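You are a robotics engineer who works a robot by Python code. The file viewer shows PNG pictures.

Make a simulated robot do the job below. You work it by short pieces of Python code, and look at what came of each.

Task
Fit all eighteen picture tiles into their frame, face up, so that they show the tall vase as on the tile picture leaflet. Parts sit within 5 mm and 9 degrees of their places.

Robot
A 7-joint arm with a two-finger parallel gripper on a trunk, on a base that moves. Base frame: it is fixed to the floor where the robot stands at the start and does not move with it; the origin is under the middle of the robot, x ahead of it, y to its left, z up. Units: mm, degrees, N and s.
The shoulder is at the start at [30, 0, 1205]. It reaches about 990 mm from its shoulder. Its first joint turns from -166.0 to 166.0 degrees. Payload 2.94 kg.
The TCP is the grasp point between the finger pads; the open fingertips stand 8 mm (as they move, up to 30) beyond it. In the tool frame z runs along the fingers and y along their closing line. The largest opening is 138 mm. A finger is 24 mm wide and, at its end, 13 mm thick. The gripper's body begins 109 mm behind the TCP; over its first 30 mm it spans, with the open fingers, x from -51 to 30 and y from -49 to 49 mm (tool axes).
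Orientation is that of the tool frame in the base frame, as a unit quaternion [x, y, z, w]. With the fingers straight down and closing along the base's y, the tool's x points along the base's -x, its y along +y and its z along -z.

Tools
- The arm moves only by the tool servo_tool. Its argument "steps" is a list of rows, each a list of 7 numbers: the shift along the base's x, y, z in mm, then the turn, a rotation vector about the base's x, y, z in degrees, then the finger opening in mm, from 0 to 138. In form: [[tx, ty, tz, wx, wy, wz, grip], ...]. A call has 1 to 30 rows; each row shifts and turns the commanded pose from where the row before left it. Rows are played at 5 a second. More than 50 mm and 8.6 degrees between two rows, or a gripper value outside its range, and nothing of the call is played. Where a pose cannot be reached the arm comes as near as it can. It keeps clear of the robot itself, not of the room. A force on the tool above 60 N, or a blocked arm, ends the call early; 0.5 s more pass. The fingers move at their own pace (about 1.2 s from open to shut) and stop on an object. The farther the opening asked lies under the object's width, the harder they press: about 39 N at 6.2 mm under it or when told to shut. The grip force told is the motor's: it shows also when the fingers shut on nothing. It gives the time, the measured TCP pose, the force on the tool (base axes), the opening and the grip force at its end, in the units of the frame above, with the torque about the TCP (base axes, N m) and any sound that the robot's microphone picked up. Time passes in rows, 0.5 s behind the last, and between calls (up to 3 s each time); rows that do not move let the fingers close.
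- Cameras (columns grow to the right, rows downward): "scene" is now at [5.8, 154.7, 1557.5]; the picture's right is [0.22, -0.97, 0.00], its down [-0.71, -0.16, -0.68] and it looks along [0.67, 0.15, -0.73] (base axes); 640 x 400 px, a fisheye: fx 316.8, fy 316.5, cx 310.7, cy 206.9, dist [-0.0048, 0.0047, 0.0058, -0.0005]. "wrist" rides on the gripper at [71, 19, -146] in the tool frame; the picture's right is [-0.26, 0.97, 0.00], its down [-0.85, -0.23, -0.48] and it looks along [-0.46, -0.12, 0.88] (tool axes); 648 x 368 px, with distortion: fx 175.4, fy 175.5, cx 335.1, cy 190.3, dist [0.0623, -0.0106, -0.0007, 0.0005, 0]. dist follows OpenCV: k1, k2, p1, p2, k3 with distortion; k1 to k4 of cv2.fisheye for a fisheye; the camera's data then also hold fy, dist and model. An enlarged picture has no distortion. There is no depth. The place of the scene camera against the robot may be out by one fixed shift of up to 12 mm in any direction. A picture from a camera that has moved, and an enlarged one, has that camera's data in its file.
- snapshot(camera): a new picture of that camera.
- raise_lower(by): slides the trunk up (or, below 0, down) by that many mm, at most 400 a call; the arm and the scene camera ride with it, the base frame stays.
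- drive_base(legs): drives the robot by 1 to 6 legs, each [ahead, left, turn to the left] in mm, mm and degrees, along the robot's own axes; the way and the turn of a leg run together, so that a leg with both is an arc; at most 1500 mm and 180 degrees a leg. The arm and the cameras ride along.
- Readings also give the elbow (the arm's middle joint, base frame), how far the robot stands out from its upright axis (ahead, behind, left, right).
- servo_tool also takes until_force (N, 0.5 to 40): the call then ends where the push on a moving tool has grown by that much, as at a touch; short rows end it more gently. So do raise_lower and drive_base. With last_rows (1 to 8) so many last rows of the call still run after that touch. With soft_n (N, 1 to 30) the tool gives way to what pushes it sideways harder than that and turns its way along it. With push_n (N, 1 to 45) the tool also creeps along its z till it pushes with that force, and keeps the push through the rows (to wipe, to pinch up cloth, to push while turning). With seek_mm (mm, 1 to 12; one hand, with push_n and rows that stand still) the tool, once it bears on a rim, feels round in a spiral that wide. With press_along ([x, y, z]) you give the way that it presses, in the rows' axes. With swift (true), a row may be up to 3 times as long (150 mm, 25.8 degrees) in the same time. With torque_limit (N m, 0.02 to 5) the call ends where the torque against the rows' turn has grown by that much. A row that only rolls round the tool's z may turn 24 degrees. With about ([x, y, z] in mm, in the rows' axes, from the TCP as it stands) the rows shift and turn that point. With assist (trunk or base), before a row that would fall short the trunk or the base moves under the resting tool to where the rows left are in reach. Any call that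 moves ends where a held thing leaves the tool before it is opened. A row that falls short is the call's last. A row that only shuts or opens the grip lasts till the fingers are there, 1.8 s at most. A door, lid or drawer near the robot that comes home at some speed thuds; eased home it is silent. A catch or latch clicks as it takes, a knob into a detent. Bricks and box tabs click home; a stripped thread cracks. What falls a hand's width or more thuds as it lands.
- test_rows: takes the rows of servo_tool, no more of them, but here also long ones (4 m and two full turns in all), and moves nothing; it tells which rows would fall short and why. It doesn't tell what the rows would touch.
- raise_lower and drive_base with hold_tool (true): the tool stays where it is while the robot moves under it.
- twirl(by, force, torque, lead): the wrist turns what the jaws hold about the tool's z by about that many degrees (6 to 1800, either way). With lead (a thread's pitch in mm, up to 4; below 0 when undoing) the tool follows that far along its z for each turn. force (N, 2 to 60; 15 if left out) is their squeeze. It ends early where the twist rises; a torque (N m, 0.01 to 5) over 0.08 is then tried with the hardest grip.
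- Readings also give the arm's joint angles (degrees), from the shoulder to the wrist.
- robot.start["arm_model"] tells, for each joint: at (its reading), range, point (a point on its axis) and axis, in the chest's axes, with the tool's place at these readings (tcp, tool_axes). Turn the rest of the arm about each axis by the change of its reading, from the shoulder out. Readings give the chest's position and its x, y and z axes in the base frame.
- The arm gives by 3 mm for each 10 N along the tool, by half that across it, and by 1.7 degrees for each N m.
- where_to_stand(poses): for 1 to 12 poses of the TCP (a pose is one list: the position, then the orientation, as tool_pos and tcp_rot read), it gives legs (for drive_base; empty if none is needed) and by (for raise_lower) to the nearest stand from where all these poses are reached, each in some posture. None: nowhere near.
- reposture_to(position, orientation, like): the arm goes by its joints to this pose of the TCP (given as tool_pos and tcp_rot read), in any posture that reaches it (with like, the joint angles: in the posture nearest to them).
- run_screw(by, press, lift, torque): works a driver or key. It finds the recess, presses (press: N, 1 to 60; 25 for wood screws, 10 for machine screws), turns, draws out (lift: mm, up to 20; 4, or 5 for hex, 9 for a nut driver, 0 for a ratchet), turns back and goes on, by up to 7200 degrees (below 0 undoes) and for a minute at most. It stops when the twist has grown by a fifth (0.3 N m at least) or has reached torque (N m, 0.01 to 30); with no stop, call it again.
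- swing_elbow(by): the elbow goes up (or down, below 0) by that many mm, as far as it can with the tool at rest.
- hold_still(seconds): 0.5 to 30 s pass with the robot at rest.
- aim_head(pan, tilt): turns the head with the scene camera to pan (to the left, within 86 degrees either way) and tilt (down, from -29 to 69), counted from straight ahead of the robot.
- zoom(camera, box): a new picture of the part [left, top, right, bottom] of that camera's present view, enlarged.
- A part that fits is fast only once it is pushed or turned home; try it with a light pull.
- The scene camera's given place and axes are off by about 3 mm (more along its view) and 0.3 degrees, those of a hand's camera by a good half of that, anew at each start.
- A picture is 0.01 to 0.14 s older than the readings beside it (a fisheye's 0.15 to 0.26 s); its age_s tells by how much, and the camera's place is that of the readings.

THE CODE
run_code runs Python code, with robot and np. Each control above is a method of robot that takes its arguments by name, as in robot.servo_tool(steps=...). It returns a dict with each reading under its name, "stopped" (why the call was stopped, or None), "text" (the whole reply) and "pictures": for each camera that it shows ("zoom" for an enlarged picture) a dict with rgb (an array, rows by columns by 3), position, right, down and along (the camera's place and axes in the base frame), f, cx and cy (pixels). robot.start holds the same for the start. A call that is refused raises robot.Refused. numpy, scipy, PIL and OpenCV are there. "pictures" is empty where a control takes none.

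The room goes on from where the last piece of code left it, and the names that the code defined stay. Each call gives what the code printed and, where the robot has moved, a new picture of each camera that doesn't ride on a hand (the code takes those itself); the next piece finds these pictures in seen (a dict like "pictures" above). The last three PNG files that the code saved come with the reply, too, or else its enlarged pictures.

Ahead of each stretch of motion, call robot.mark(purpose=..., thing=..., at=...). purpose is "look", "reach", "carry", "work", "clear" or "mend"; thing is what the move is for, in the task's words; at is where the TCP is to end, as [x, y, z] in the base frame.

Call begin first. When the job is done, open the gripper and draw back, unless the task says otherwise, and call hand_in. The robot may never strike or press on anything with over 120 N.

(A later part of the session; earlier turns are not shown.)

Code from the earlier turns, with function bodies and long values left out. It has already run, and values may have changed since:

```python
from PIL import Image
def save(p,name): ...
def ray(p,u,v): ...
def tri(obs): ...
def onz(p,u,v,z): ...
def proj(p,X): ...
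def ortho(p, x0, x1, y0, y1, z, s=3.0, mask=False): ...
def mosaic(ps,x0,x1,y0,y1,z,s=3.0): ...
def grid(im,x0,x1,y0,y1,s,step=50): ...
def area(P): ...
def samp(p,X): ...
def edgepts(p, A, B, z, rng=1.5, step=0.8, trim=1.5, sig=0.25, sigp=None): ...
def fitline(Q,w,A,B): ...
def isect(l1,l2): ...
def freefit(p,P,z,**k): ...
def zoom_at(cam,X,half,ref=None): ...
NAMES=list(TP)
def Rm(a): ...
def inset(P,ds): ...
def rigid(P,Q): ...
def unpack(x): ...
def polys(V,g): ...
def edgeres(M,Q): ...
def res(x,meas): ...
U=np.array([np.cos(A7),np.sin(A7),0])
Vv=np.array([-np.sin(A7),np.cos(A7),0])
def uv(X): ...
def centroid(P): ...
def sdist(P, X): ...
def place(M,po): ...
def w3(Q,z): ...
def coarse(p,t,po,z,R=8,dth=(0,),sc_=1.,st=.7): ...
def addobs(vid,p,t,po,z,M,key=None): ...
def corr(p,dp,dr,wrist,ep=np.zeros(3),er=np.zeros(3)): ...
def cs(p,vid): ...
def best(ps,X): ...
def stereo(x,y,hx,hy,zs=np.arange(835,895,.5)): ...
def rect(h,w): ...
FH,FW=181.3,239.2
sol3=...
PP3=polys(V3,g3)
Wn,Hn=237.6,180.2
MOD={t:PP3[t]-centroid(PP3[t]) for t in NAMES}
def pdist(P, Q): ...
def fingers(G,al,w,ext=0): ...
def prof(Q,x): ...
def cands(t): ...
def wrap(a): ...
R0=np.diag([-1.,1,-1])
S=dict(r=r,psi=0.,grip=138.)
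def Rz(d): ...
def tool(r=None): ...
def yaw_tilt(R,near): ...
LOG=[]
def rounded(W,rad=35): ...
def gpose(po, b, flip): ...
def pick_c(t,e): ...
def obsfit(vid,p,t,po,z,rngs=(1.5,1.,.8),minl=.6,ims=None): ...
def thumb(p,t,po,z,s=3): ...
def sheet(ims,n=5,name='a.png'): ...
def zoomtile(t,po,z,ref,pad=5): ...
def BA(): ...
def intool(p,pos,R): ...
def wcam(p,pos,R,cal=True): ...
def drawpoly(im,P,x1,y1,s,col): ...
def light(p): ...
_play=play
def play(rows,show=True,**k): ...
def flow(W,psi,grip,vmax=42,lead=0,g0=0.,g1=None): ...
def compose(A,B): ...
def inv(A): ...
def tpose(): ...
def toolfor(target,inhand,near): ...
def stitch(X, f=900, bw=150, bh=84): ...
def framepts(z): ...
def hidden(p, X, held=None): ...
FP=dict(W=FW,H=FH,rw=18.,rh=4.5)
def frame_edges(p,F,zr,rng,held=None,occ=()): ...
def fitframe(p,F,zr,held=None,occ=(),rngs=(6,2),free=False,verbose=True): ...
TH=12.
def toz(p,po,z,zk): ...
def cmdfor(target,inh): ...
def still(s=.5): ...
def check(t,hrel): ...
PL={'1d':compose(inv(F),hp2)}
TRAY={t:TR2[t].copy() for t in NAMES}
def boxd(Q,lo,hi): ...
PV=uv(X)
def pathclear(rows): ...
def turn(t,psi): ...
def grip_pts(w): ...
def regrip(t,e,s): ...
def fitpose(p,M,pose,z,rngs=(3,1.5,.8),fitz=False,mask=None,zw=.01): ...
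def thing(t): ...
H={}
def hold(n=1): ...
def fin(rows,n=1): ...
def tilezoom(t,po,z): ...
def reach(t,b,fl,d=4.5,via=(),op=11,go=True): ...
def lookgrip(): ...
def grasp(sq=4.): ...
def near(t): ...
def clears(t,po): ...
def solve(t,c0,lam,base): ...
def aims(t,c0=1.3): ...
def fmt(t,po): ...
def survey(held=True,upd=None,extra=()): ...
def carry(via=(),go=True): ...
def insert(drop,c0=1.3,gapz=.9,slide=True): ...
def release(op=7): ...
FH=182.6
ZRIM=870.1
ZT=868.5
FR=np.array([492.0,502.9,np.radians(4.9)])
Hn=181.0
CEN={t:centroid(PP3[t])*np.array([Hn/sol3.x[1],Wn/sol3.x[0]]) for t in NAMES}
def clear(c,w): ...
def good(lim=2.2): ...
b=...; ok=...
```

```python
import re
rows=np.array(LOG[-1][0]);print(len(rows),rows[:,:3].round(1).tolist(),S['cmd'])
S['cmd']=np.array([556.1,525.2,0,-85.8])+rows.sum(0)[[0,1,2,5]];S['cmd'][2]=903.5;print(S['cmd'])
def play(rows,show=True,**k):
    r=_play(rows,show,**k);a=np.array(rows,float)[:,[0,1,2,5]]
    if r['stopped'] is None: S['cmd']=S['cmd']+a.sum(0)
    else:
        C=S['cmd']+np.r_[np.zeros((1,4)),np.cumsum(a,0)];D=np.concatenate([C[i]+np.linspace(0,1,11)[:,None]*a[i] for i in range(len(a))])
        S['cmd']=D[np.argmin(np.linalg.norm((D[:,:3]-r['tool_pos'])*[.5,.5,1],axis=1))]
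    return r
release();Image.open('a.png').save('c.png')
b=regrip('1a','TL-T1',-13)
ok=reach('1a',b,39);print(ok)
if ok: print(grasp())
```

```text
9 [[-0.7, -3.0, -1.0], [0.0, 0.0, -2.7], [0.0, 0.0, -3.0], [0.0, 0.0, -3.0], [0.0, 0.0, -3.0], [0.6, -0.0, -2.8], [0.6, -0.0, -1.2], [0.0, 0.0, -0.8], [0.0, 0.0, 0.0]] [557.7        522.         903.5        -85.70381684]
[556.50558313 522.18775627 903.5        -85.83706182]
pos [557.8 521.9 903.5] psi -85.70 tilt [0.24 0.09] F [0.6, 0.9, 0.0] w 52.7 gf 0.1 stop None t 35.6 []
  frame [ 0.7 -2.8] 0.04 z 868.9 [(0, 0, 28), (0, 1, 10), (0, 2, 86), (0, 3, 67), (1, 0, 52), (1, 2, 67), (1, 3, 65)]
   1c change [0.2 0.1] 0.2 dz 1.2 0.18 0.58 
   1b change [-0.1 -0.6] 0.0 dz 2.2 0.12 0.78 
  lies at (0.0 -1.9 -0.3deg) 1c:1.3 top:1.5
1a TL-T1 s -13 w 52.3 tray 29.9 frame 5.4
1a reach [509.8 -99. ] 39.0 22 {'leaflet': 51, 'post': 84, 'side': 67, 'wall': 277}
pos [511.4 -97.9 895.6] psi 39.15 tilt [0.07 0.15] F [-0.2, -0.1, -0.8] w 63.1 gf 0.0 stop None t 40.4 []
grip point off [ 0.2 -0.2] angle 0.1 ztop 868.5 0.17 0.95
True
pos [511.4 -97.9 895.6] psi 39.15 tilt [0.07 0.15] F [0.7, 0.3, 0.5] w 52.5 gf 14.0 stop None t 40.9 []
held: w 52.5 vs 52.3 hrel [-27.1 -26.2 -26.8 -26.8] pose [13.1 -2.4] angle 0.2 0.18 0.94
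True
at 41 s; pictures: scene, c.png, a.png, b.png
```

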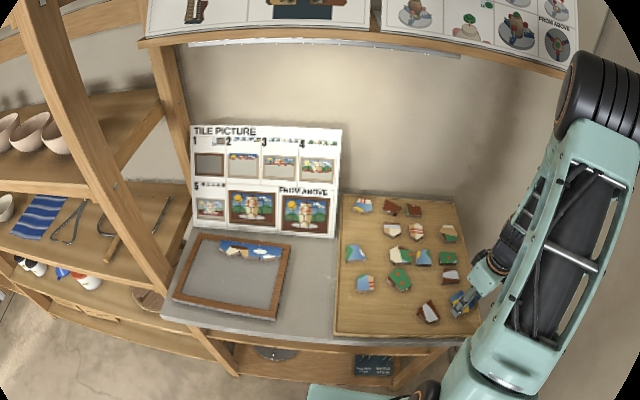

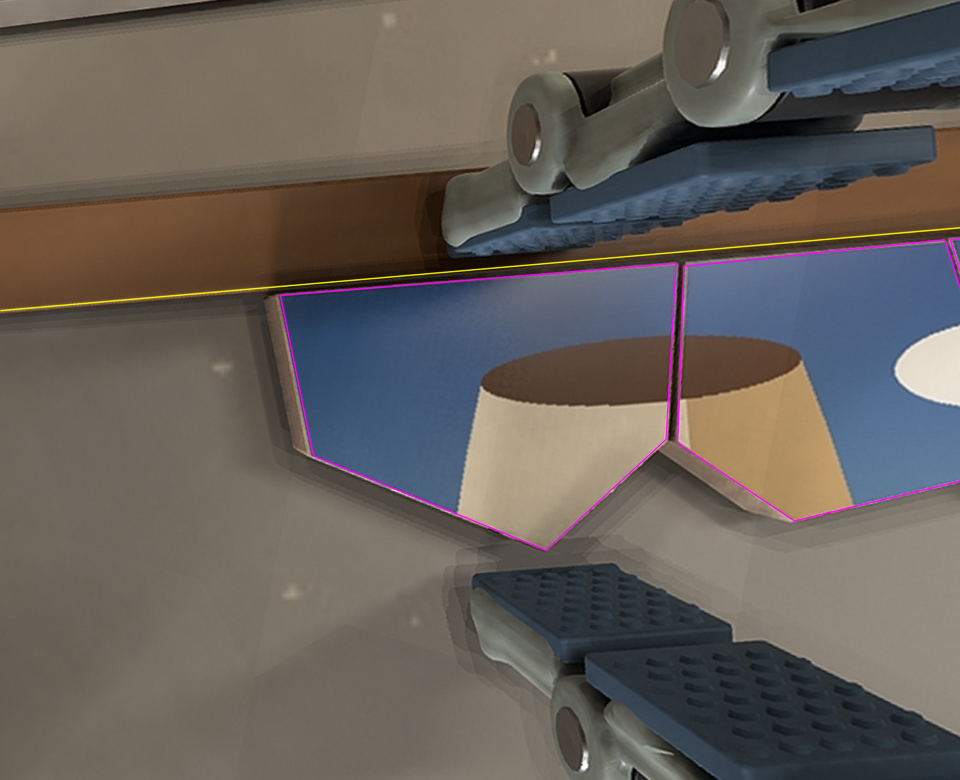

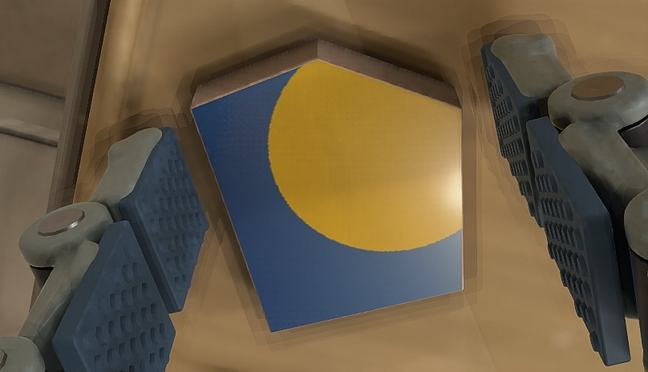

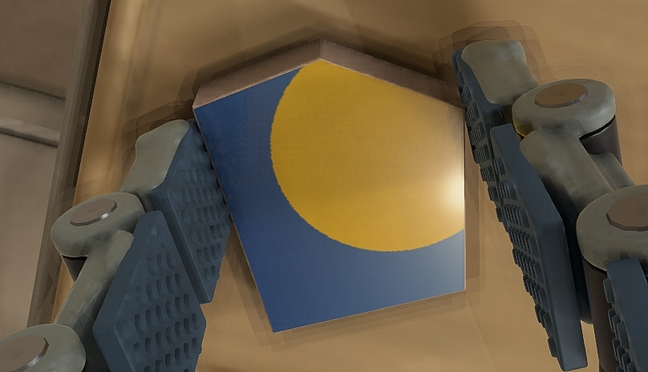

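```python
TH=13.;RH=4.2;NB=TH-RH;TIP=887.2-(ZT-TH);FP['rh']=RH
def survey(held=True,upd=None,extra=()):
    t=H['t'];p=stitch(framepts(872));zt=tool()[0][2];hd=None;out=dict(p=p)
    if held:
        pz=tilezoom(t,compose(tpose(),H['ih']),zt+H['hrel']);po,z,rms,inl=fitpose(pz,MOD[t],compose(tpose(),H['ih']),zt+H['hrel'],rngs=(1.2,.8,.6),fitz=True)
        ih=compose(inv(tpose()),toz(pz,po,z,zt+H['hrel']));dd=ih-H['ih'];print('  in hand moved',dd[:2].round(2),np.degrees(dd[2]).round(2),'dz %.1f'%(z-zt-H['zs']),rms.round(2),inl.round(2));H['ih']=ih;hd=(place(MOD[t],po),z);out.update(pz=pz,inl=inl);H['moved']=np.abs(dd*[1,1,30]).max()
    occ=[(place(MOD[o],compose(FR,PL[o])),ZRIM+NB) for o in PL]
    F,zr=fitframe(p,FR,ZRIM,hd,occ,rngs=(4,),verbose=False);occ=[(place(MOD[o],compose(F,PL[o])),zr+NB) for o in PL]
    F,zr=fitframe(p,F,zr,hd,occ,rngs=(1.5,),verbose=False);E=frame_edges(p,F,zr,1.5,hd,occ)
    print('  frame',(F-FR)[:2].round(1),np.degrees(F[2]-FR[2]).round(2),'z %.1f'%zr,[(e[0],e[1],len(e[3])) for e in E])
    for o in (near(t) if upd is None else upd):
        new=o in extra;zz=zr+NB
        po,z,rms,inl=fitpose(p,MOD[o],compose(F,PL[o]),zz,rngs=(1.2,.9,.7) if new else (.9,.7),fitz=True,mask=lambda X:hidden(p,X,hd),zw=.01 if new else .4)
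        q=compose(inv(F),toz(p,po,z,zz));dd=q-PL[o];use=inl>.55
        print('  ',o,'change',dd[:2].round(1),np.degrees(dd[2]).round(1),'dz %.1f'%(z-zz),rms.round(2),inl.round(2),'' if use else 'kept')
        if use: PL[o]=q
        if new: H['seat']=(z-zz,inl)
    H.update(F=F,zr=zr,sv=out)
    c=compose(F,np.r_[CEN[t],0]);x1,y1=c[0]+65,c[1]+80;im=ortho(p,x1-130,x1,y1-160,y1,zr+NB,6)
    for o in PL: drawpoly(im,place(MOD[o],compose(F,PL[o])),x1,y1,6,(255,0,255))
    if held:
        cur=compose(inv(F),compose(tpose(),H['ih']));print('  held at',fmt(t,cur),'bottom above floor %.1f'%(zt+H['hrel']-TH-zr+RH));H['cur']=cur
        drawpoly(im,place(MOD[t],compose(F,cur)),x1,y1,6,(0,255,255))
    drawpoly(im,place(rect(FH,FW),F),x1,y1,6,(255,255,0));Image.fromarray(im).save('a.png')
def carry(via=(),go=True):
    t=H['t'];ent,fi=aims(t);c=S['cmd'];p2=c[3]+turn(t,c[3]);a=np.radians(p2);Fe=FR+[*(Rm(a)@[1.1,-.3]*1.+[-.8,-.9]),0]
    xy,psi=toolfor(compose(Fe,ent),H['ih'],p2);z=ZRIM+NB+5+TH-H['hrel'];zs=945
    rows=fin(flow([[c[0],c[1],zs]]+[[*v,zs+3] for v in via]+[[*xy,zs],[*xy,z]],psi,S['grip'],lead=16))
    pc=pathclear(rows);print(t,'carry',xy.round(1),round(psi,1),len(rows),pc)
    tr=robot.test_rows(steps=[[float(x) for x in w] for w in rows[:30]])['text']
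    if min(pc.values())<8 or len(rows)>30 or 'every row' not in tr or not go: print('NOT RUN',tr);return False
    robot.mark(purpose='carry',thing=thing(t),at=[*map(float,xy),float(z-15)]);r=play(rows)
    if r['stopped']: return False
    survey();ent,fi=aims(t);print('  entry',fmt(t,ent));print('  final',fmt(t,fi));return H['moved']<.8 and H['sv']['inl']>.6
def insert(drop,c0=1.3,gapz=.9,slide=True):
    t=H['t'];F,zr=H['F'],H['zr'];ent,fi=aims(t,c0);zt=tool()[0][2];c=S['cmd'].copy()
    if not slide: ent=fi
    bottom=zt+H['hrel']-TH-(zr-RH);tip=zt-TIP-(zr+NB)
    dz=tip-gapz if drop else bottom+.1
    (e,pe),(f,pf)=cmdfor(compose(F,ent),H['ih']),cmdfor(compose(F,fi),H['ih']);z1=c[2]-dz
    zs=c[2]-(bottom-TH)
    K=[np.r_[e,c[2]-1.,pe],np.r_[e,zs+1.5,pe],np.r_[e,zs-1.5,pe]]
    z=zs-1.5
    while z-z1>6: z-=3;K.append(np.r_[e,z,pe])
    K+=[np.r_[(e+f)/2,z1+min(2,(z-z1)*.6),(pe+pf)/2],np.r_[f,z1+.8,pf],np.r_[f,z1,pf]]
    D=np.diff(np.r_[[c],K],axis=0);rows=fin([[d[0],d[1],d[2],0,0,d[3],S['grip']] for d in D])
    robot.mark(purpose='carry',thing=thing(t),at=[*map(float,f),float(z1)]);r=play(rows,until_force=4);H['fi']=fi
    survey();print('  aim',fmt(t,fi),'tips above neighbours %.1f'%(tool()[0][2]-TIP-H['zr']-NB));return abs(S['cmd'][2]-z1)<1.6 and H['moved']<1
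def reach(t,b,fl,d=5.,via=(),op=11,go=True):
    xy,psi=gpose(TRAY[t],b,fl);z=887.2+TH-d;c=S['cmd'];zs=940
    rows=flow([[c[0],c[1],zs]]+[[*v,zs+5] for v in via]+[[*xy,zs],[*xy,z+9]],psi,b['w']+op,lead=14,g0=14)
    rows[-1][2]-=3;rows[-2][2]-=1;rows+=[[0,0,-3,0,0,0,b['w']+op],[0,0,-2,0,0,0,b['w']+op]]
    pc=pathclear(rows);print(t,'reach',xy.round(1),round(psi,1),len(rows),pc)
    tr=robot.test_rows(steps=[[float(x) for x in w] for w in rows[:30]])['text']
    if min(pc.values())<8 or len(rows)>30 or 'every row' not in tr or not go: print('NOT RUN',tr);return False
    robot.mark(purpose='reach',thing=thing(t),at=[*map(float,xy),z]);r=play(rows)
    H.clear();H.update(t=t,b=b,d=d);return lookgrip()
PL['1b'][1]+=.45
print(carry())
```

```text
1a carry [547.6 583.4] 94.7 22 {'leaflet': 62, 'post': 46, 'side': 45, 'wall': 279}
pos [549.2 583.8 924.8] psi 94.94 tilt [0.07 0.25] F [-1.0, -0.1, -0.9] w 52.5 gf 18.9 stop None t 45.5 []
  in hand moved [0.13 0.19] 0.2 dz -0.1 0.18 0.96
  frame [ 0.2 -1.5] 0.0 z 869.8 [(0, 0, 3), (0, 2, 69), (0, 3, 32), (1, 0, 73), (1, 2, 75), (1, 3, 40)]
   1b change [-0.1 -0. ] -0.1 dz 1.8 0.11 1.0 
  held at (-0.0 1.3 0.4deg) 1b:4.9 top:1.6 left:0.4 bottom above floor 19.5
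  entry (-0.8 -0.8 -0.0deg) 1b:3.0 top:2.6 left:2.7
  final (0.2 -0.5 0.0deg) 1b:3.2 top:1.6 left:2.4
True
at 46 s; pictures: scene, a.png
```

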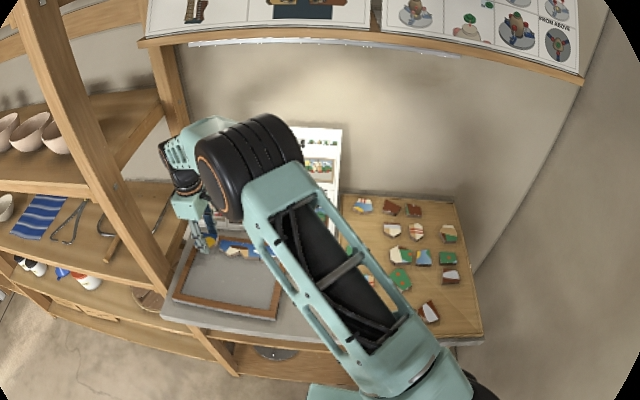

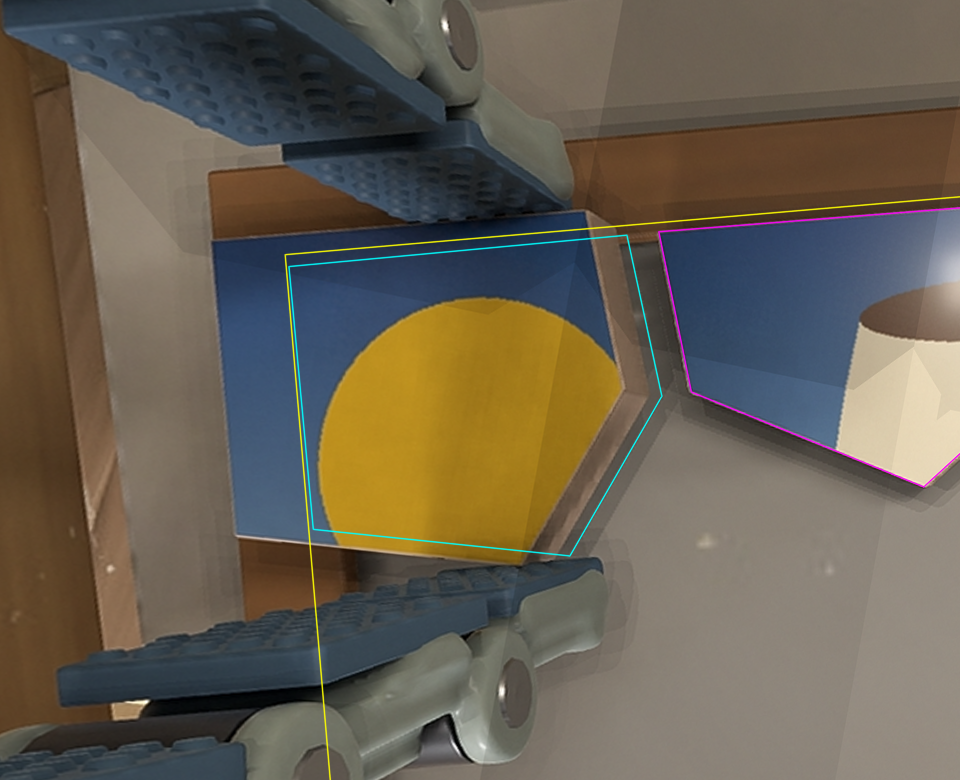

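```python
ok=insert(False)
if ok and good():
    release();Image.open('a.png').save('c.png')
    b=regrip('2e','R1-R2',-5)
    ok=reach('2e',b,108,d=5.5);print(ok)
    if ok: print(grasp())
```

```text
pos [548.4 581.8 906.3] psi 94.46 tilt [-0.07 -0.25] F [0.8, -0.2, 1.1] w 52.5 gf 18.5 stop None t 47.8 []
  in hand moved [-0.14 -0.4 ] -0.28 dz 1.4 0.14 0.98
  frame [-0.3 -1.7] 0.07 z 870.0 [(0, 2, 66), (0, 3, 33), (1, 0, 67), (1, 2, 69), (1, 3, 63)]
   1b change [-0.1 -0.2] -0.0 dz 1.7 0.06 0.86 
  held at (0.1 -0.7 -0.4deg) 1b:3.3 top:1.5 left:2.4 bottom above floor 0.8
  aim (0.2 -0.5 0.0deg) 1b:3.4 top:1.6 left:2.4 tips above neighbours -4.2
pos [549.  582.9 904.6] psi 94.46 tilt [-0.16 -0.17] F [-0.7, -0.3, -0.1] w 59.8 gf 0.1 stop None t 48.3 []
  frame [ 0.2 -0.7] 0.01 z 869.9 [(0, 2, 66), (0, 3, 31), (1, 0, 67), (1, 2, 71), (1, 3, 63)]
   1b change [0.1 0.2] 0.1 dz 1.6 0.09 1.0 
   1a change [0.2 0.3] -0.2 dz 1.0 0.06 0.69 
  lies at (0.3 -0.4 -0.6deg) 1b:3.2 top:1.1 left:2.1
2e R1-R2 s -5 w 48.4 tray 26.3 frame 7.8
2e reach [623.7 210.4] 107.9 16 {'leaflet': 33, 'post': 49, 'side': 47, 'wall': 250}
pos [624.6 210.3 894. ] psi 107.98 tilt [-0.09  0.07] F [0.7, -0.5, -0.5] w 59.8 gf 0.1 stop None t 51.9 []
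grip point off [0.3 0.7] angle 0.2 ztop 867.9 0.09 1.0
True
pos [624.4 210.2 895.3] psi 107.98 tilt [-0.09  0.07] F [-0.5, -0.6, 0.3] w 48.5 gf 19.3 stop None t 52.6 []
held: w 48.5 vs 48.4 hrel [-26.8 -26.2 -26.8 -25.8] pose [-4.7  3. ] angle -0.1 0.12 0.98
True
at 53 s; pictures: scene, c.png, a.png, b.png
```

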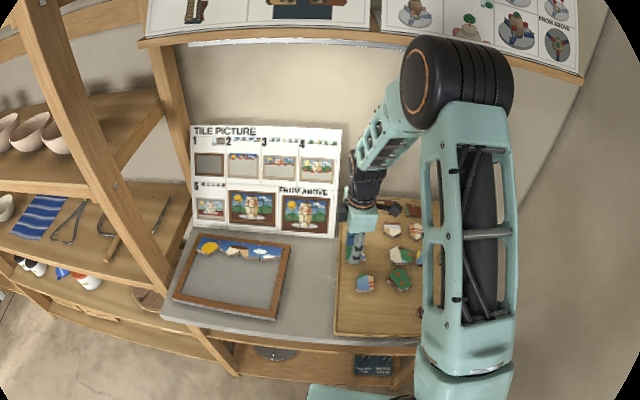

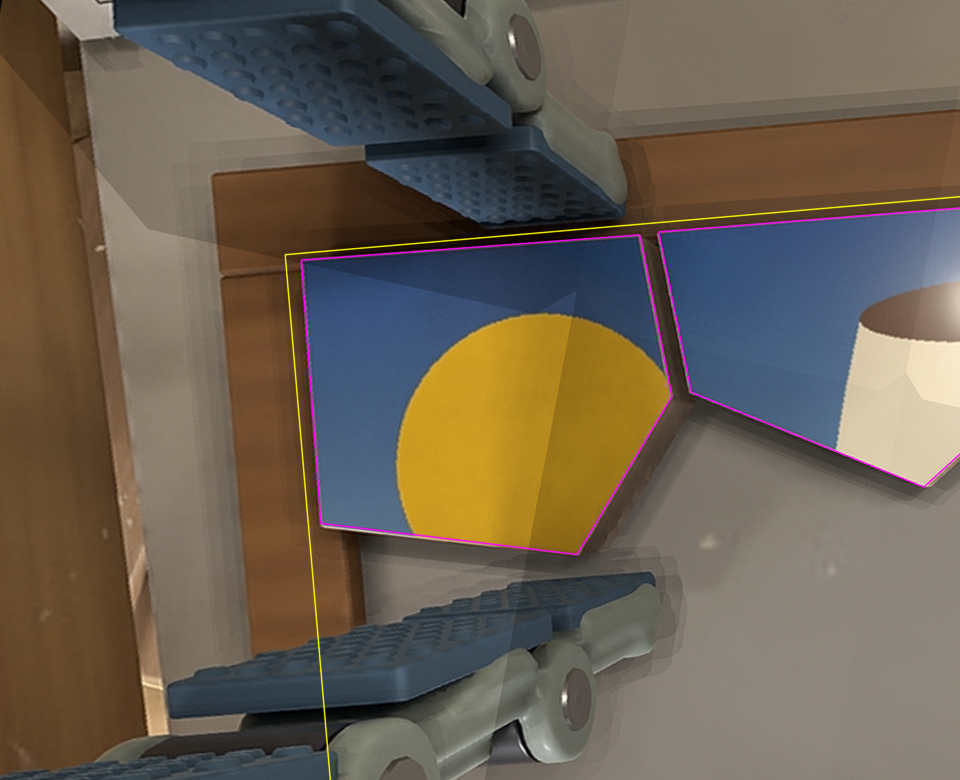

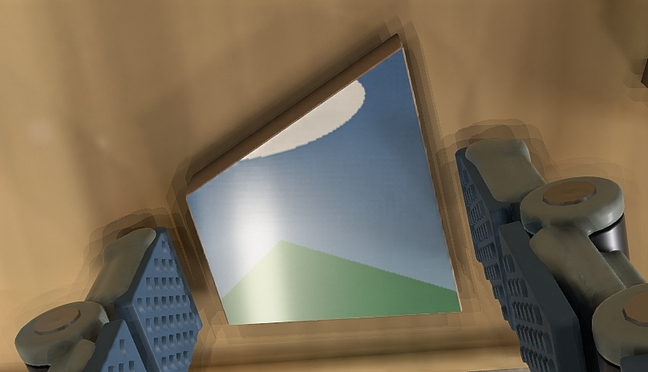

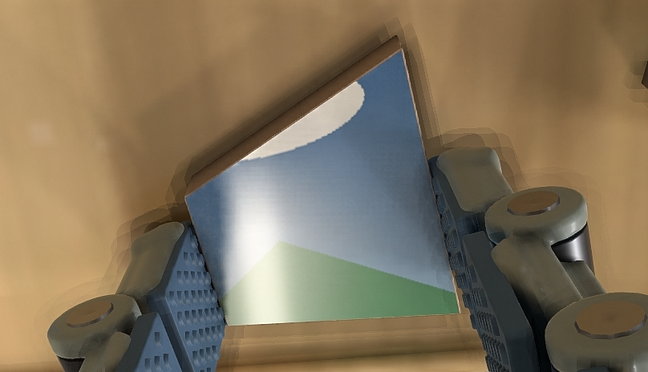

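```python
for rows,k,r in LOG: print(len(rows),r['clock'],r['tool_pos'],r['chest position'],r['joint angles'],r['ft_force'],r['elbow'])
print(S['cmd'])
```

```text
15 5.1 [467.9, 142.1, 930.1] [129.4, 69.0, 1204.6] [-11.9, 23.0, 1.6, 138.3, -2.0, 18.7, -94.7] [-1.1, -0.1, 0.7] [326.9, 103.8, 1522.2]
8 7.5 [465.0, 138.8, 886.4] [129.4, 69.1, 1204.7] [-11.7, 31.1, 1.1, 138.3, -3.1, 10.6, -94.3] [-0.6, 0.0, 4.3] [370.9, 117.1, 1494.4]
1 8.6 [465.5, 138.7, 886.8] [129.2, 69.0, 1204.6] [-11.6, 30.9, 1.2, 138.3, -3.1, 10.8, -94.4] [-0.4, -0.4, 7.3] [370.4, 112.3, 1497.2]
14 11.8 [587.0, 424.1, 918.5] [129.6, 69.1, 1204.9] [-53.7, 49.7, -20.5, 88.8, 22.2, 45.7, 6.9] [0.2, 0.6, -0.9] [347.7, 300.3, 1412.3]
8 13.5 [590.1, 423.6, 902.4] [129.6, 69.2, 1204.7] [-53.8, 51.9, -21.2, 88.0, 24.1, 44.7, 5.5] [-0.1, 0.4, 0.6] [349.0, 306.8, 1400.3]
1 14.5 [587.7, 424.0, 903.3] [129.5, 69.2, 1204.7] [-54.0, 51.9, -21.3, 88.2, 24.2, 44.6, 6.1] [0.3, -0.5, -0.6] [348.1, 306.1, 1400.9]
1 15.1 [587.9, 423.9, 903.2] [129.6, 69.1, 1204.7] [-54.0, 51.9, -21.3, 88.2, 24.2, 44.6, 6.1] [-0.2, -0.3, 0.2] [348.1, 306.1, 1400.9]
14 18.3 [449.0, 190.2, 895.2] [129.6, 69.2, 1204.7] [-22.4, 29.4, 0.3, 138.4, 0.0, 12.2, -75.0] [0.3, 0.2, 0.4] [351.6, 148.4, 1501.5]
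1 18.8 [449.1, 190.2, 895.3] [129.6, 69.1, 1204.7] [-22.5, 29.4, 0.3, 138.4, 0.0, 12.2, -75.0] [0.6, -0.3, -0.4] [353.3, 149.8, 1503.7]
13 21.8 [561.8, 484.0, 920.7] [129.6, 69.1, 1205.0] [-47.6, 50.4, -2.5, 83.0, 2.4, 46.5, -51.3] [0.6, -0.1, -0.4] [361.3, 290.0, 1406.9]
9 23.7 [560.2, 481.8, 904.4] [129.6, 69.1, 1205.0] [-47.5, 51.7, -2.4, 83.6, 2.5, 44.6, -50.9] [0.1, -0.2, -0.8] [367.1, 294.1, 1400.3]
1 24.3 [561.2, 481.5, 903.4] [129.5, 69.1, 1205.0] [-47.4, 51.8, -2.4, 83.6, 2.5, 44.5, -50.9] [0.4, 0.5, 0.6] [369.5, 295.3, 1403.7]
19 28.6 [719.7, 205.3, 893.8] [129.5, 69.1, 1204.4] [-31.7, 56.8, -28.2, 82.6, 31.9, 48.8, 17.3] [-0.4, -0.6, 0.1] [439.2, 222.3, 1375.0]
1 29.3 [719.8, 205.3, 893.8] [129.6, 69.1, 1204.4] [-31.7, 56.9, -28.3, 82.6, 32.1, 48.9, 17.8] [-0.5, -0.4, 0.2] [435.9, 224.2, 1375.7]
16 32.8 [556.9, 526.0, 920.4] [130.3, 71.0, 1202.8] [-72.6, 61.8, -41.6, 75.3, 43.2, 58.8, 109.7] [0.2, 0.0, -1.3] [279.3, 378.7, 1351.5]
9 35.1 [557.7, 522.0, 903.5] [130.2, 71.0, 1202.8] [-72.1, 62.7, -40.7, 75.9, 43.8, 57.1, 108.8] [-0.6, 0.3, 0.4] [283.7, 377.7, 1343.9]
1 35.6 [557.8, 521.9, 903.5] [130.3, 71.0, 1202.8] [-72.1, 62.7, -40.7, 75.9, 43.8, 57.1, 108.8] [0.6, 0.9, 0.0] [283.7, 377.7, 1343.9]
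22 40.4 [511.4, -97.9, 895.6] [130.2, 71.0, 1203.3] [17.0, 34.9, -9.7, 124.3, 14.7, 22.0, -78.0] [-0.2, -0.1, -0.8] [381.7, -1.9, 1480.6]
1 40.9 [511.4, -97.9, 895.6] [130.3, 71.0, 1203.3] [17.1, 34.9, -9.6, 124.3, 14.7, 22.1, -78.0] [0.7, 0.3, 0.5] [379.6, -5.3, 1483.5]
22 45.5 [549.2, 583.8, 924.8] [130.4, 71.1, 1203.1] [-52.3, 60.3, 1.1, 61.6, -0.9, 58.2, -41.7] [-1.0, -0.1, -0.9] [361.3, 330.1, 1352.9]
9 47.8 [548.4, 581.8, 906.3] [130.1, 70.7, 1203.1] [-52.5, 61.8, 0.9, 62.0, -1.2, 56.1, -40.9] [0.8, -0.2, 1.1] [362.7, 331.1, 1344.6]
1 48.3 [549.0, 582.9, 904.6] [130.2, 71.0, 1203.0] [-52.6, 61.9, 0.9, 62.0, -1.2, 56.2, -40.9] [-0.7, -0.3, -0.1] [361.1, 334.8, 1342.8]
16 51.9 [624.6, 210.3, 894.0] [130.3, 71.0, 1203.2] [-14.5, 43.0, 3.2, 104.7, -4.3, 32.5, -87.5] [0.7, -0.5, -0.5] [421.9, 139.7, 1442.5]
1 52.6 [624.4, 210.2, 895.3] [130.2, 71.0, 1203.2] [-14.4, 42.9, 3.2, 104.7, -4.3, 32.7, -87.5] [-0.5, -0.6, 0.3] [421.0, 140.3, 1447.3]
[623.68725324 210.44330997 894.7        107.91324286]
at 53 s; pictures: none, as the robot has not moved
```

```python
FR[1]-=1.0
print(carry())
```

```text
2e carry [521.7 411. ] 185.0 13 {'leaflet': 39, 'post': 213, 'side': 213, 'wall': 250}
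pos [521.4 411.5 923.4] psi 185.04 tilt [0.23 0.01] F [-0.3, -0.3, -0.3] w 48.5 gf 18.5 stop None t 55.6 []
  in hand moved [-0.12 -0.23] -0.1 dz -0.2 0.12 1.0
  frame [-2.3  0.3] 0.11 z 869.7 [(0, 2, 40), (0, 3, 62), (1, 0, 133), (1, 1, 37), (1, 3, 71)]
   1d change [0.3 0. ] 0.2 dz 0.7 0.19 0.87 
  held at (-1.1 0.4 -0.1deg) 1d:2.7 right:2.1 bottom above floor 18.6
  entry (-0.9 0.8 0.0deg) 1d:2.5 right:2.5
  final (0.5 -0.3 0.0deg) 1d:1.5 right:1.4
True
at 56 s; pictures: scene, a.png
```

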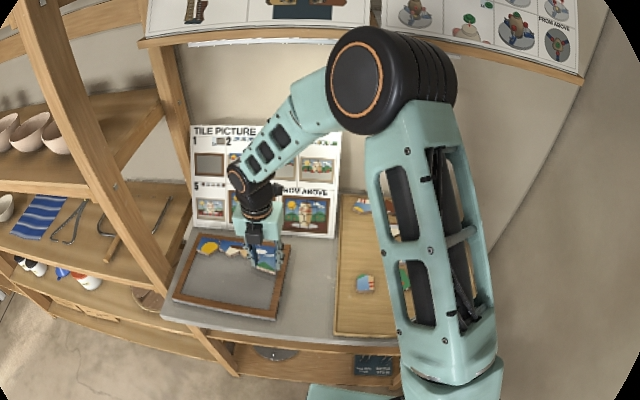

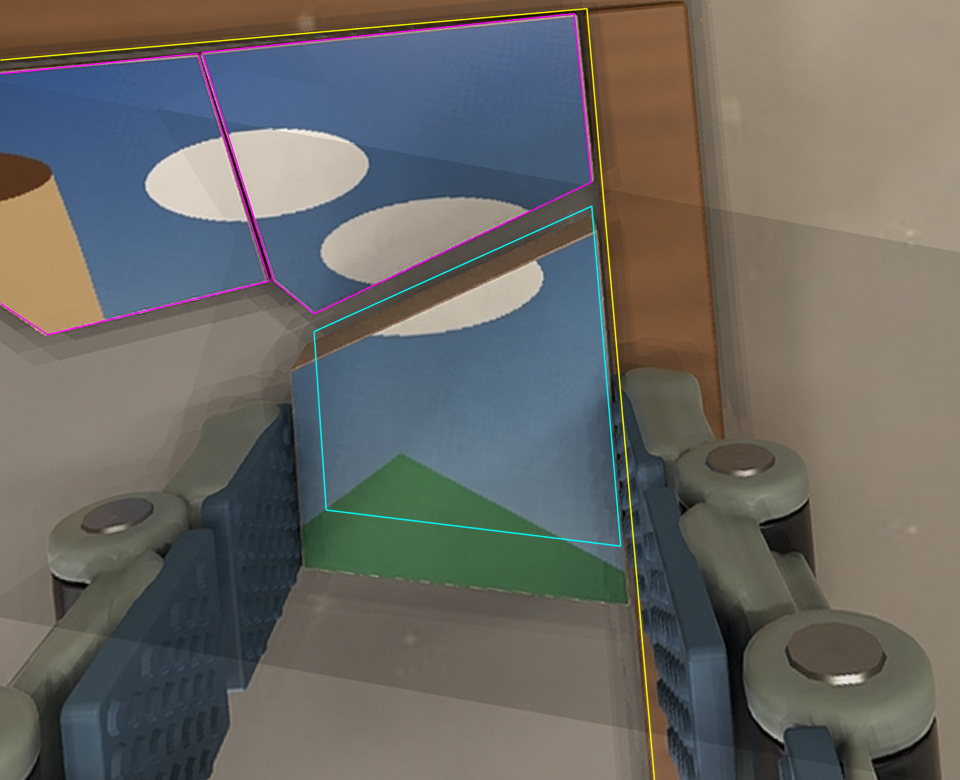

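```python
ok=insert(False)
if ok and good():
    release();Image.open('a.png').save('c.png')
    b=regrip('2d','e-f',-6)
    ok=reach('2d',b,105,d=4.3);print(ok)
    if ok: print(grasp())
```

```text
pos [524.5 411.4 905.5] psi 185.39 tilt [ 0.01 -0.11] F [-0.8, 0.8, 1.2] w 48.5 gf 18.6 stop None t 57.6 []
  in hand moved [-0.02  0.12] -0.09 dz -0.1 0.13 0.99
  frame [-0.5  0.5] -0.02 z 869.2 [(0, 0, 4), (0, 2, 32), (0, 3, 51), (1, 0, 133), (1, 1, 34), (1, 3, 37)]
   1d change [-0.2  0.1] -0.0 dz 2.1 0.07 0.73 
  held at (0.4 -0.0 0.2deg) 1d:1.4 right:1.6 bottom above floor 1.2
  aim (0.5 -0.3 0.0deg) 1d:1.3 right:1.4 tips above neighbours -4.2
pos [524.5 411.3 905.5] psi 185.39 tilt [ 0.01 -0.11] F [0.5, -0.5, -0.1] w 55.7 gf 0.1 stop None t 58.2 []
  frame [-0.5  0.5] -0.02 z 869.2 [(0, 0, 5), (0, 2, 32), (0, 3, 51), (1, 0, 133), (1, 1, 33), (1, 3, 37)]
   1d change [0.2 0.1] -0.0 dz 1.2 0.14 1.0 
   2e change [-0.4  0. ] 0.0 dz 0.4 0.14 0.8 
  lies at (-0.0 0.0 0.3deg) 1d:2.0 right:1.6
2d e-f s -6 w 47.6 tray 30.0 frame -11.1
2d reach [539.4 171.3] 104.8 14 {'leaflet': 116, 'post': 214, 'side': 214, 'wall': 285}
pos [540.5 171.  895.2] psi 104.79 tilt [-0.12 -0.34] F [-0.3, -0.4, 0.6] w 57.3 gf 0.2 stop None t 61.4 []
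grip point off [0.6 0.6] angle 0.4 ztop 868.1 0.07 1.0
True
pos [540.5 171.  895.2] psi 104.79 tilt [-0.12 -0.34] F [-0.4, -0.7, -0.3] w 48.0 gf 19.1 stop None t 62.2 []
held: w 48.0 vs 47.6 hrel [-26.7 -27.4 -26.7 -26.8] pose [-5.5  2.4] angle -0.3 0.1 0.99
True
at 62 s; pictures: scene, c.png, a.png, b.png
```

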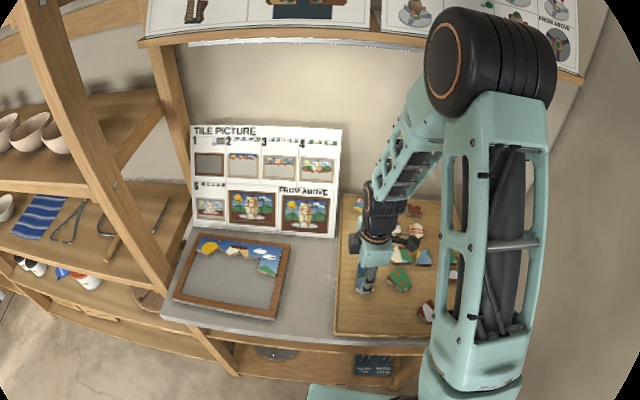

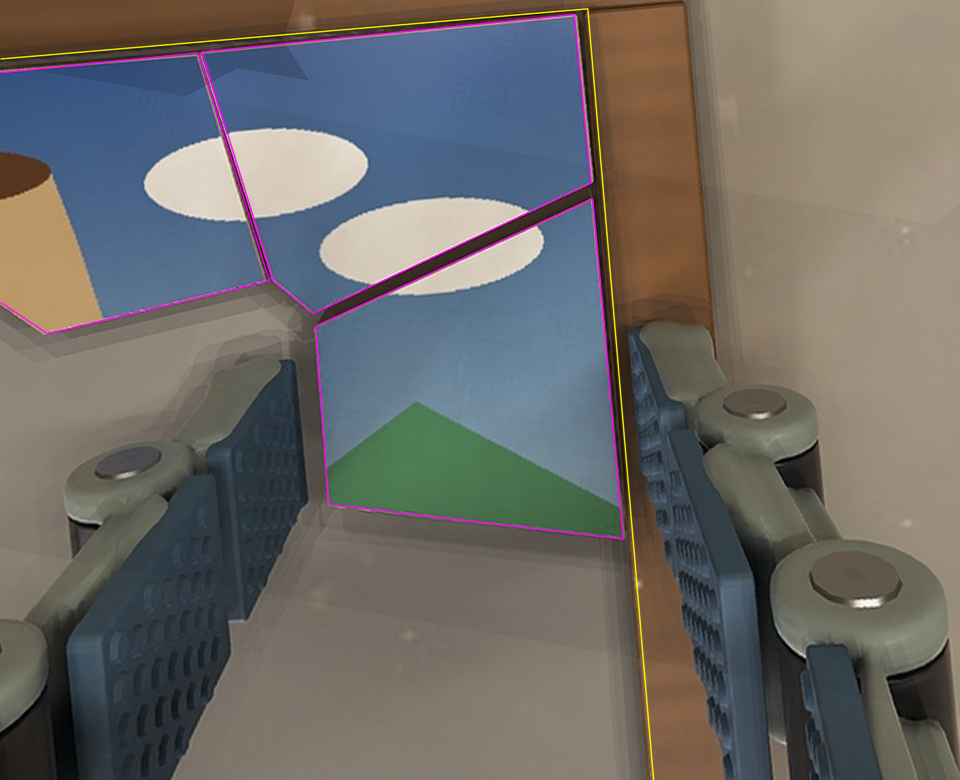

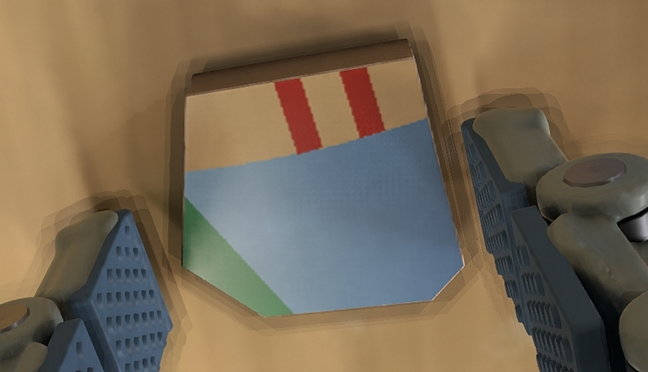

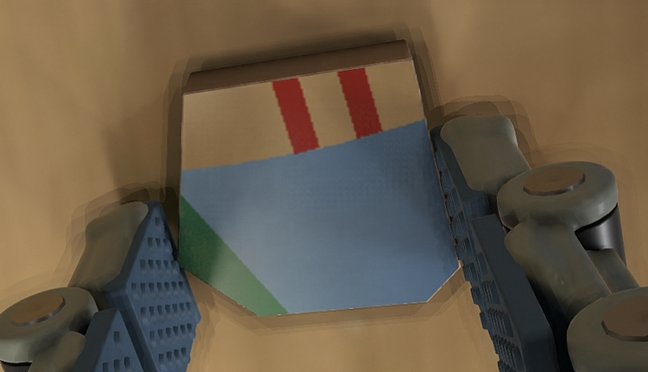

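```python
k=.995;FW*=k;FH*=k;FP.update(W=FW,H=FH,rw=17.6);ZRIM=870.6
CEN={t:c*k for t,c in CEN.items()};NOM={t:MOD[t]+CEN[t] for t in NAMES}
for o in PL: PL[o][:2]*=k
print(carry())
```

```text
2d carry [517.3 450.7] -76.6 26 {'leaflet': 105, 'post': 126, 'side': 124, 'wall': 311}
pos [517.2 451.5 924. ] psi -76.60 tilt [0.23 0.11] F [-0.1, -0.9, -1.0] w 48.0 gf 18.4 stop None t 67.6 []
  in hand moved [-0.11  0.12] -0.24 dz 0.6 0.2 0.9
  frame [-0.2 -0.5] 0.08 z 870.5 [(0, 1, 5), (0, 2, 106), (1, 0, 79), (1, 1, 27), (1, 2, 117)]
Traceback (most recent call last):
  File "code53", line 5, in <module>
    print(carry())
          ~~~~~^^
  File "code48", line 35, in carry
    survey();ent,fi=aims(t);print('  entry',fmt(t,ent));print('  final',fmt(t,fi));return H['moved']<.8 and H['sv']['inl']>.6
    ~~~~~~^^
  File "code48", line 16, in survey
    print('  ',o,'change',dd[:2].round(1),np.degrees(dd[2]).round(1),'dz %.1f'%(z-zz),rms.round(2),inl.round(2),'' if use else 'kept')
                                                                                      ^^^^^^^^^
AttributeError: 'float' object has no attribute 'round'
at 68 s; pictures: scene, 417_zoom.png, 418_zoom.png, 419_zoom.png
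```

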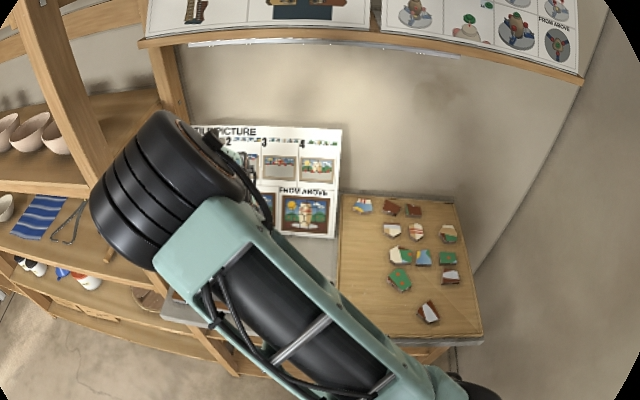

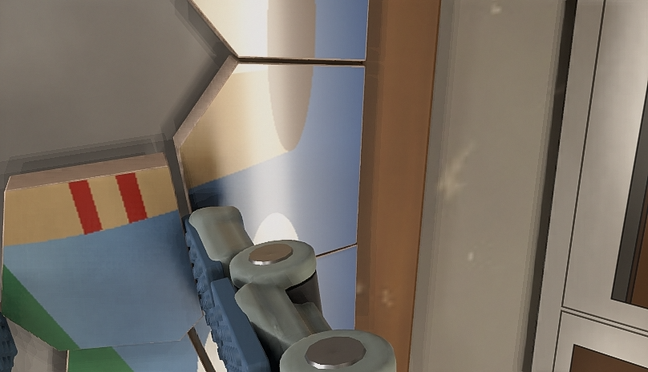

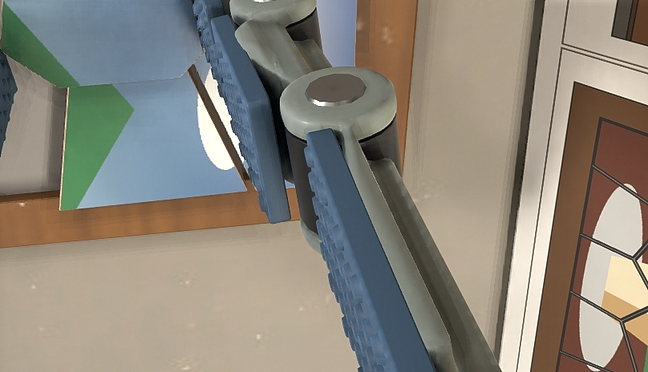

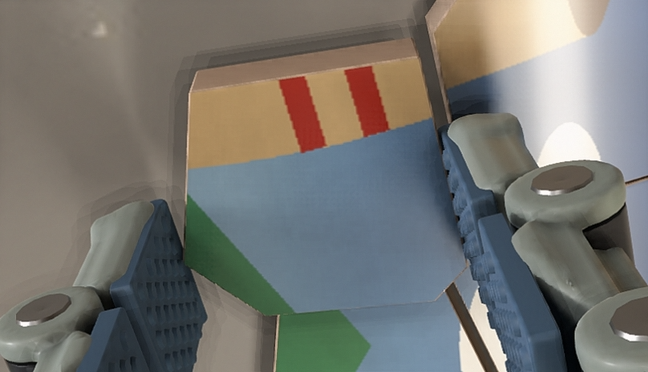

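```python
def survey(held=True,upd=None,extra=()):
    t=H['t'];p=stitch(framepts(872));zt=tool()[0][2];hd=None;out=dict(p=p)
    if held:
        pz=tilezoom(t,compose(tpose(),H['ih']),zt+H['hrel']);po,z,rms,inl=fitpose(pz,MOD[t],compose(tpose(),H['ih']),zt+H['hrel'],rngs=(1.,.7,.6),fitz=True)
        ih=compose(inv(tpose()),toz(pz,po,z,zt+H['hrel']));dd=ih-H['ih'];print('  in hand moved',dd[:2].round(2),np.degrees(dd[2]).round(2),'dz %.1f rms %.2f inl %.2f'%(z-zt-H['zs'],rms,inl));H['ih']=ih;hd=(place(MOD[t],po),z);out.update(pz=pz,inl=inl);H['moved']=np.abs(dd*[1,1,30]).max()
    occ=[(place(MOD[o],compose(FR,PL[o])),ZRIM+NB) for o in PL]
    F,zr=fitframe(p,FR,ZRIM,hd,occ,rngs=(4,),verbose=False);occ=[(place(MOD[o],compose(F,PL[o])),zr+NB) for o in PL]
    F,zr=fitframe(p,F,zr,hd,occ,rngs=(1.5,),verbose=False);E=frame_edges(p,F,zr,1.5,hd,occ);ne=[sum(len(e[3]) for e in E if e[1]==i) for i in range(4)]
    print('  frame',(F-FR)[:2].round(1),np.degrees(F[2]-FR[2]).round(2),'z %.1f'%zr,'edge points',ne)
    ch={};zz=zr+NB;nb=near(t) if upd is None else upd
    for o in PL:
        new=o in extra
        po,z,rms,inl=fitpose(p,MOD[o],compose(F,PL[o]),zz,rngs=(1.2,.9,.7) if new else (.8,.6),fitz=True,mask=lambda X:hidden(p,X,hd),zw=.01 if new else .4)
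        q=compose(inv(F),toz(p,po,z,zz));ch[o]=(q,q-PL[o],z-zz,rms,inl)
    gd=np.array([c[1] for o,c in ch.items() if c[4]>.6 and o not in extra]);md=np.median(gd,0) if len(gd) else np.zeros(3)
    sh=np.array([md[0]*(ne[0]+ne[2]<25),md[1]*(ne[1]+ne[3]<25),0]);F=compose(F,sh);print('  common shift of %d tiles'%len(gd),md[:2].round(2),'applied',sh[:2].round(2))
    for o in nb:
        q,dd,dz,rms,inl=ch[o];use=inl>.55
        print('  ',o,'change',(dd-sh)[:2].round(1),np.degrees(dd[2]).round(1),'dz %.1f rms %.2f inl %.2f'%(dz,rms,inl),'' if use else 'kept')
        if use: PL[o]=q-sh
        if o in extra: H['seat']=(dz,inl)
    H.update(F=F,zr=zr,sv=out)
    c=compose(F,np.r_[CEN[t],0]);x1,y1=c[0]+65,c[1]+80;im=ortho(p,x1-130,x1,y1-160,y1,zr+NB,6)
    for o in PL: drawpoly(im,place(MOD[o],compose(F,PL[o])),x1,y1,6,(255,0,255))
    if held:
        cur=compose(inv(F),compose(tpose(),H['ih']));print('  held at',fmt(t,cur),'bottom above floor %.1f'%(zt+H['hrel']-TH-zr+RH));H['cur']=cur
        drawpoly(im,place(MOD[t],compose(F,cur)),x1,y1,6,(0,255,255))
    drawpoly(im,place(rect(FH,FW),F),x1,y1,6,(255,255,0));Image.fromarray(im).save('a.png')
survey();ent,fi=aims('2d');print(fmt('2d',ent),fmt('2d',fi),S['r']['elbow'],S['r']['joint angles'])
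```

```text
in hand moved [-0.01  0.01] 0.08 dz 0.7 rms 0.19 inl 0.89
  frame [-0.2 -0.5] 0.07 z 870.5 edge points [79, 32, 223, 0]
  common shift of 1 tiles [ 0.02 -0.35] applied [ 0. -0.]
   1d change [0. 0.] 0.0 dz 0.0 rms 9.00 inl 0.00 kept
   1c change [-0.   0.1] -1.0 dz -0.4 rms 0.07 inl 0.60 
   2e change [-0.3  0.1] 0.4 dz 0.0 rms 0.02 inl 0.43 kept
  held at (-2.4 0.2 -359.7deg) 1d:4.0 1c:3.3 2e:2.0 bottom above floor 17.8
(-1.5 0.9 -0.1deg) 1d:3.8 1c:2.5 2e:2.5 (-0.1 -0.4 -0.1deg) 1d:1.9 1c:1.2 2e:1.3 [260.3, 352.3, 1409.6] [-75.1, 51.1, -39.9, 96.7, 42.3, 48.3, 92.8]
at 68 s; pictures: a.png
```

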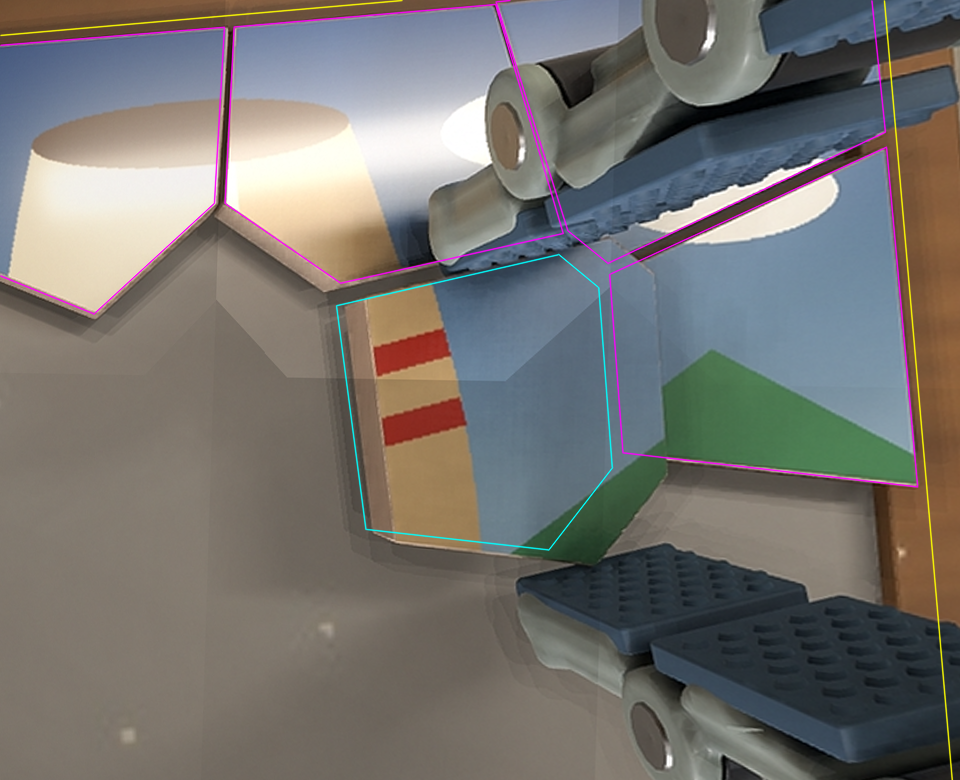

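```python
def compose(A,B):
    a=A[2]+B[2];return np.r_[place(np.array(B[:2])[None],A)[0],(a+np.pi)%(2*np.pi)-np.pi]
H['ih']=compose(np.zeros(3),H['ih'])
ok=insert(True,gapz=1.2);print(ok,good())
```

```text
pos [521.3 451.7 913.3] psi -76.93 tilt [ 0.09 -0.07] F [-0.1, -0.5, -0.2] w 48.0 gf 18.3 stop None t 69.2 []
  in hand moved [0.07 0.09] -0.08 dz 0.6 rms 0.19 inl 0.90
  frame [1.3 0.1] 0.09 z 870.8 edge points [75, 29, 221, 0]
  common shift of 1 tiles [-0.12 -0.03] applied [-0. -0.]
   1d change [-0.  0.] -0.0 dz 0.0 rms 9.00 inl 0.00 kept
   1c change [-0.1  0.3] 0.1 dz -0.2 rms 0.10 inl 0.53 kept
   2e change [-0.4  0.1] 0.4 dz 0.0 rms 0.03 inl 0.48 kept
  held at (0.3 -0.5 -0.1deg) 1d:1.6 1c:0.8 2e:1.2 bottom above floor 6.8
  aim (-0.1 -0.4 -0.1deg) 1d:1.9 1c:1.2 2e:1.3 tips above neighbours 2.0
True True
at 69 s; pictures: scene, a.png
```

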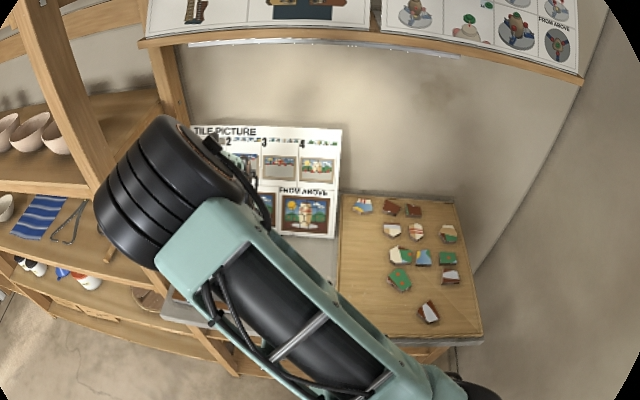

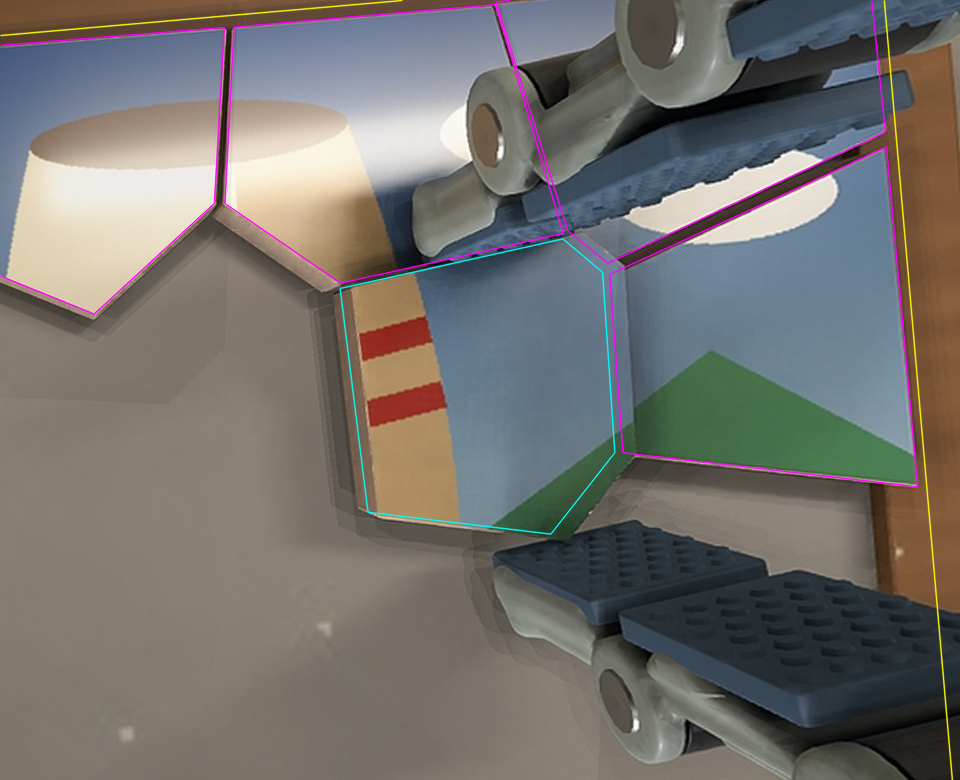

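```python
release(6)
```

```text
pos [521.3 451.7 913.3] psi -76.93 tilt [ 0.09 -0.07] F [-0.2, -0.6, 0.3] w 53.6 gf 0.1 stop None t 69.8 []
  frame [1.3 0.1] 0.08 z 870.8 edge points [72, 31, 219, 0]
  common shift of 2 tiles [-0.14 -0.14] applied [-0. -0.]
   1d change [0. 0.] -0.0 dz 0.0 rms 9.00 inl 0.00 kept
   1c change [-0.1  0.2] 0.2 dz 0.3 rms 0.10 inl 0.57 
   2e change [-0.2 -0.3] 0.1 dz 0.2 rms 0.03 inl 0.68 
   2d change [-0.1  0.5] 0.9 dz -0.0 rms 0.17 inl 0.77 
  lies at (0.2 -0.0 0.8deg) 1d:2.0 1c:0.6 2e:1.9
at 70 s; pictures: scene, a.png
```

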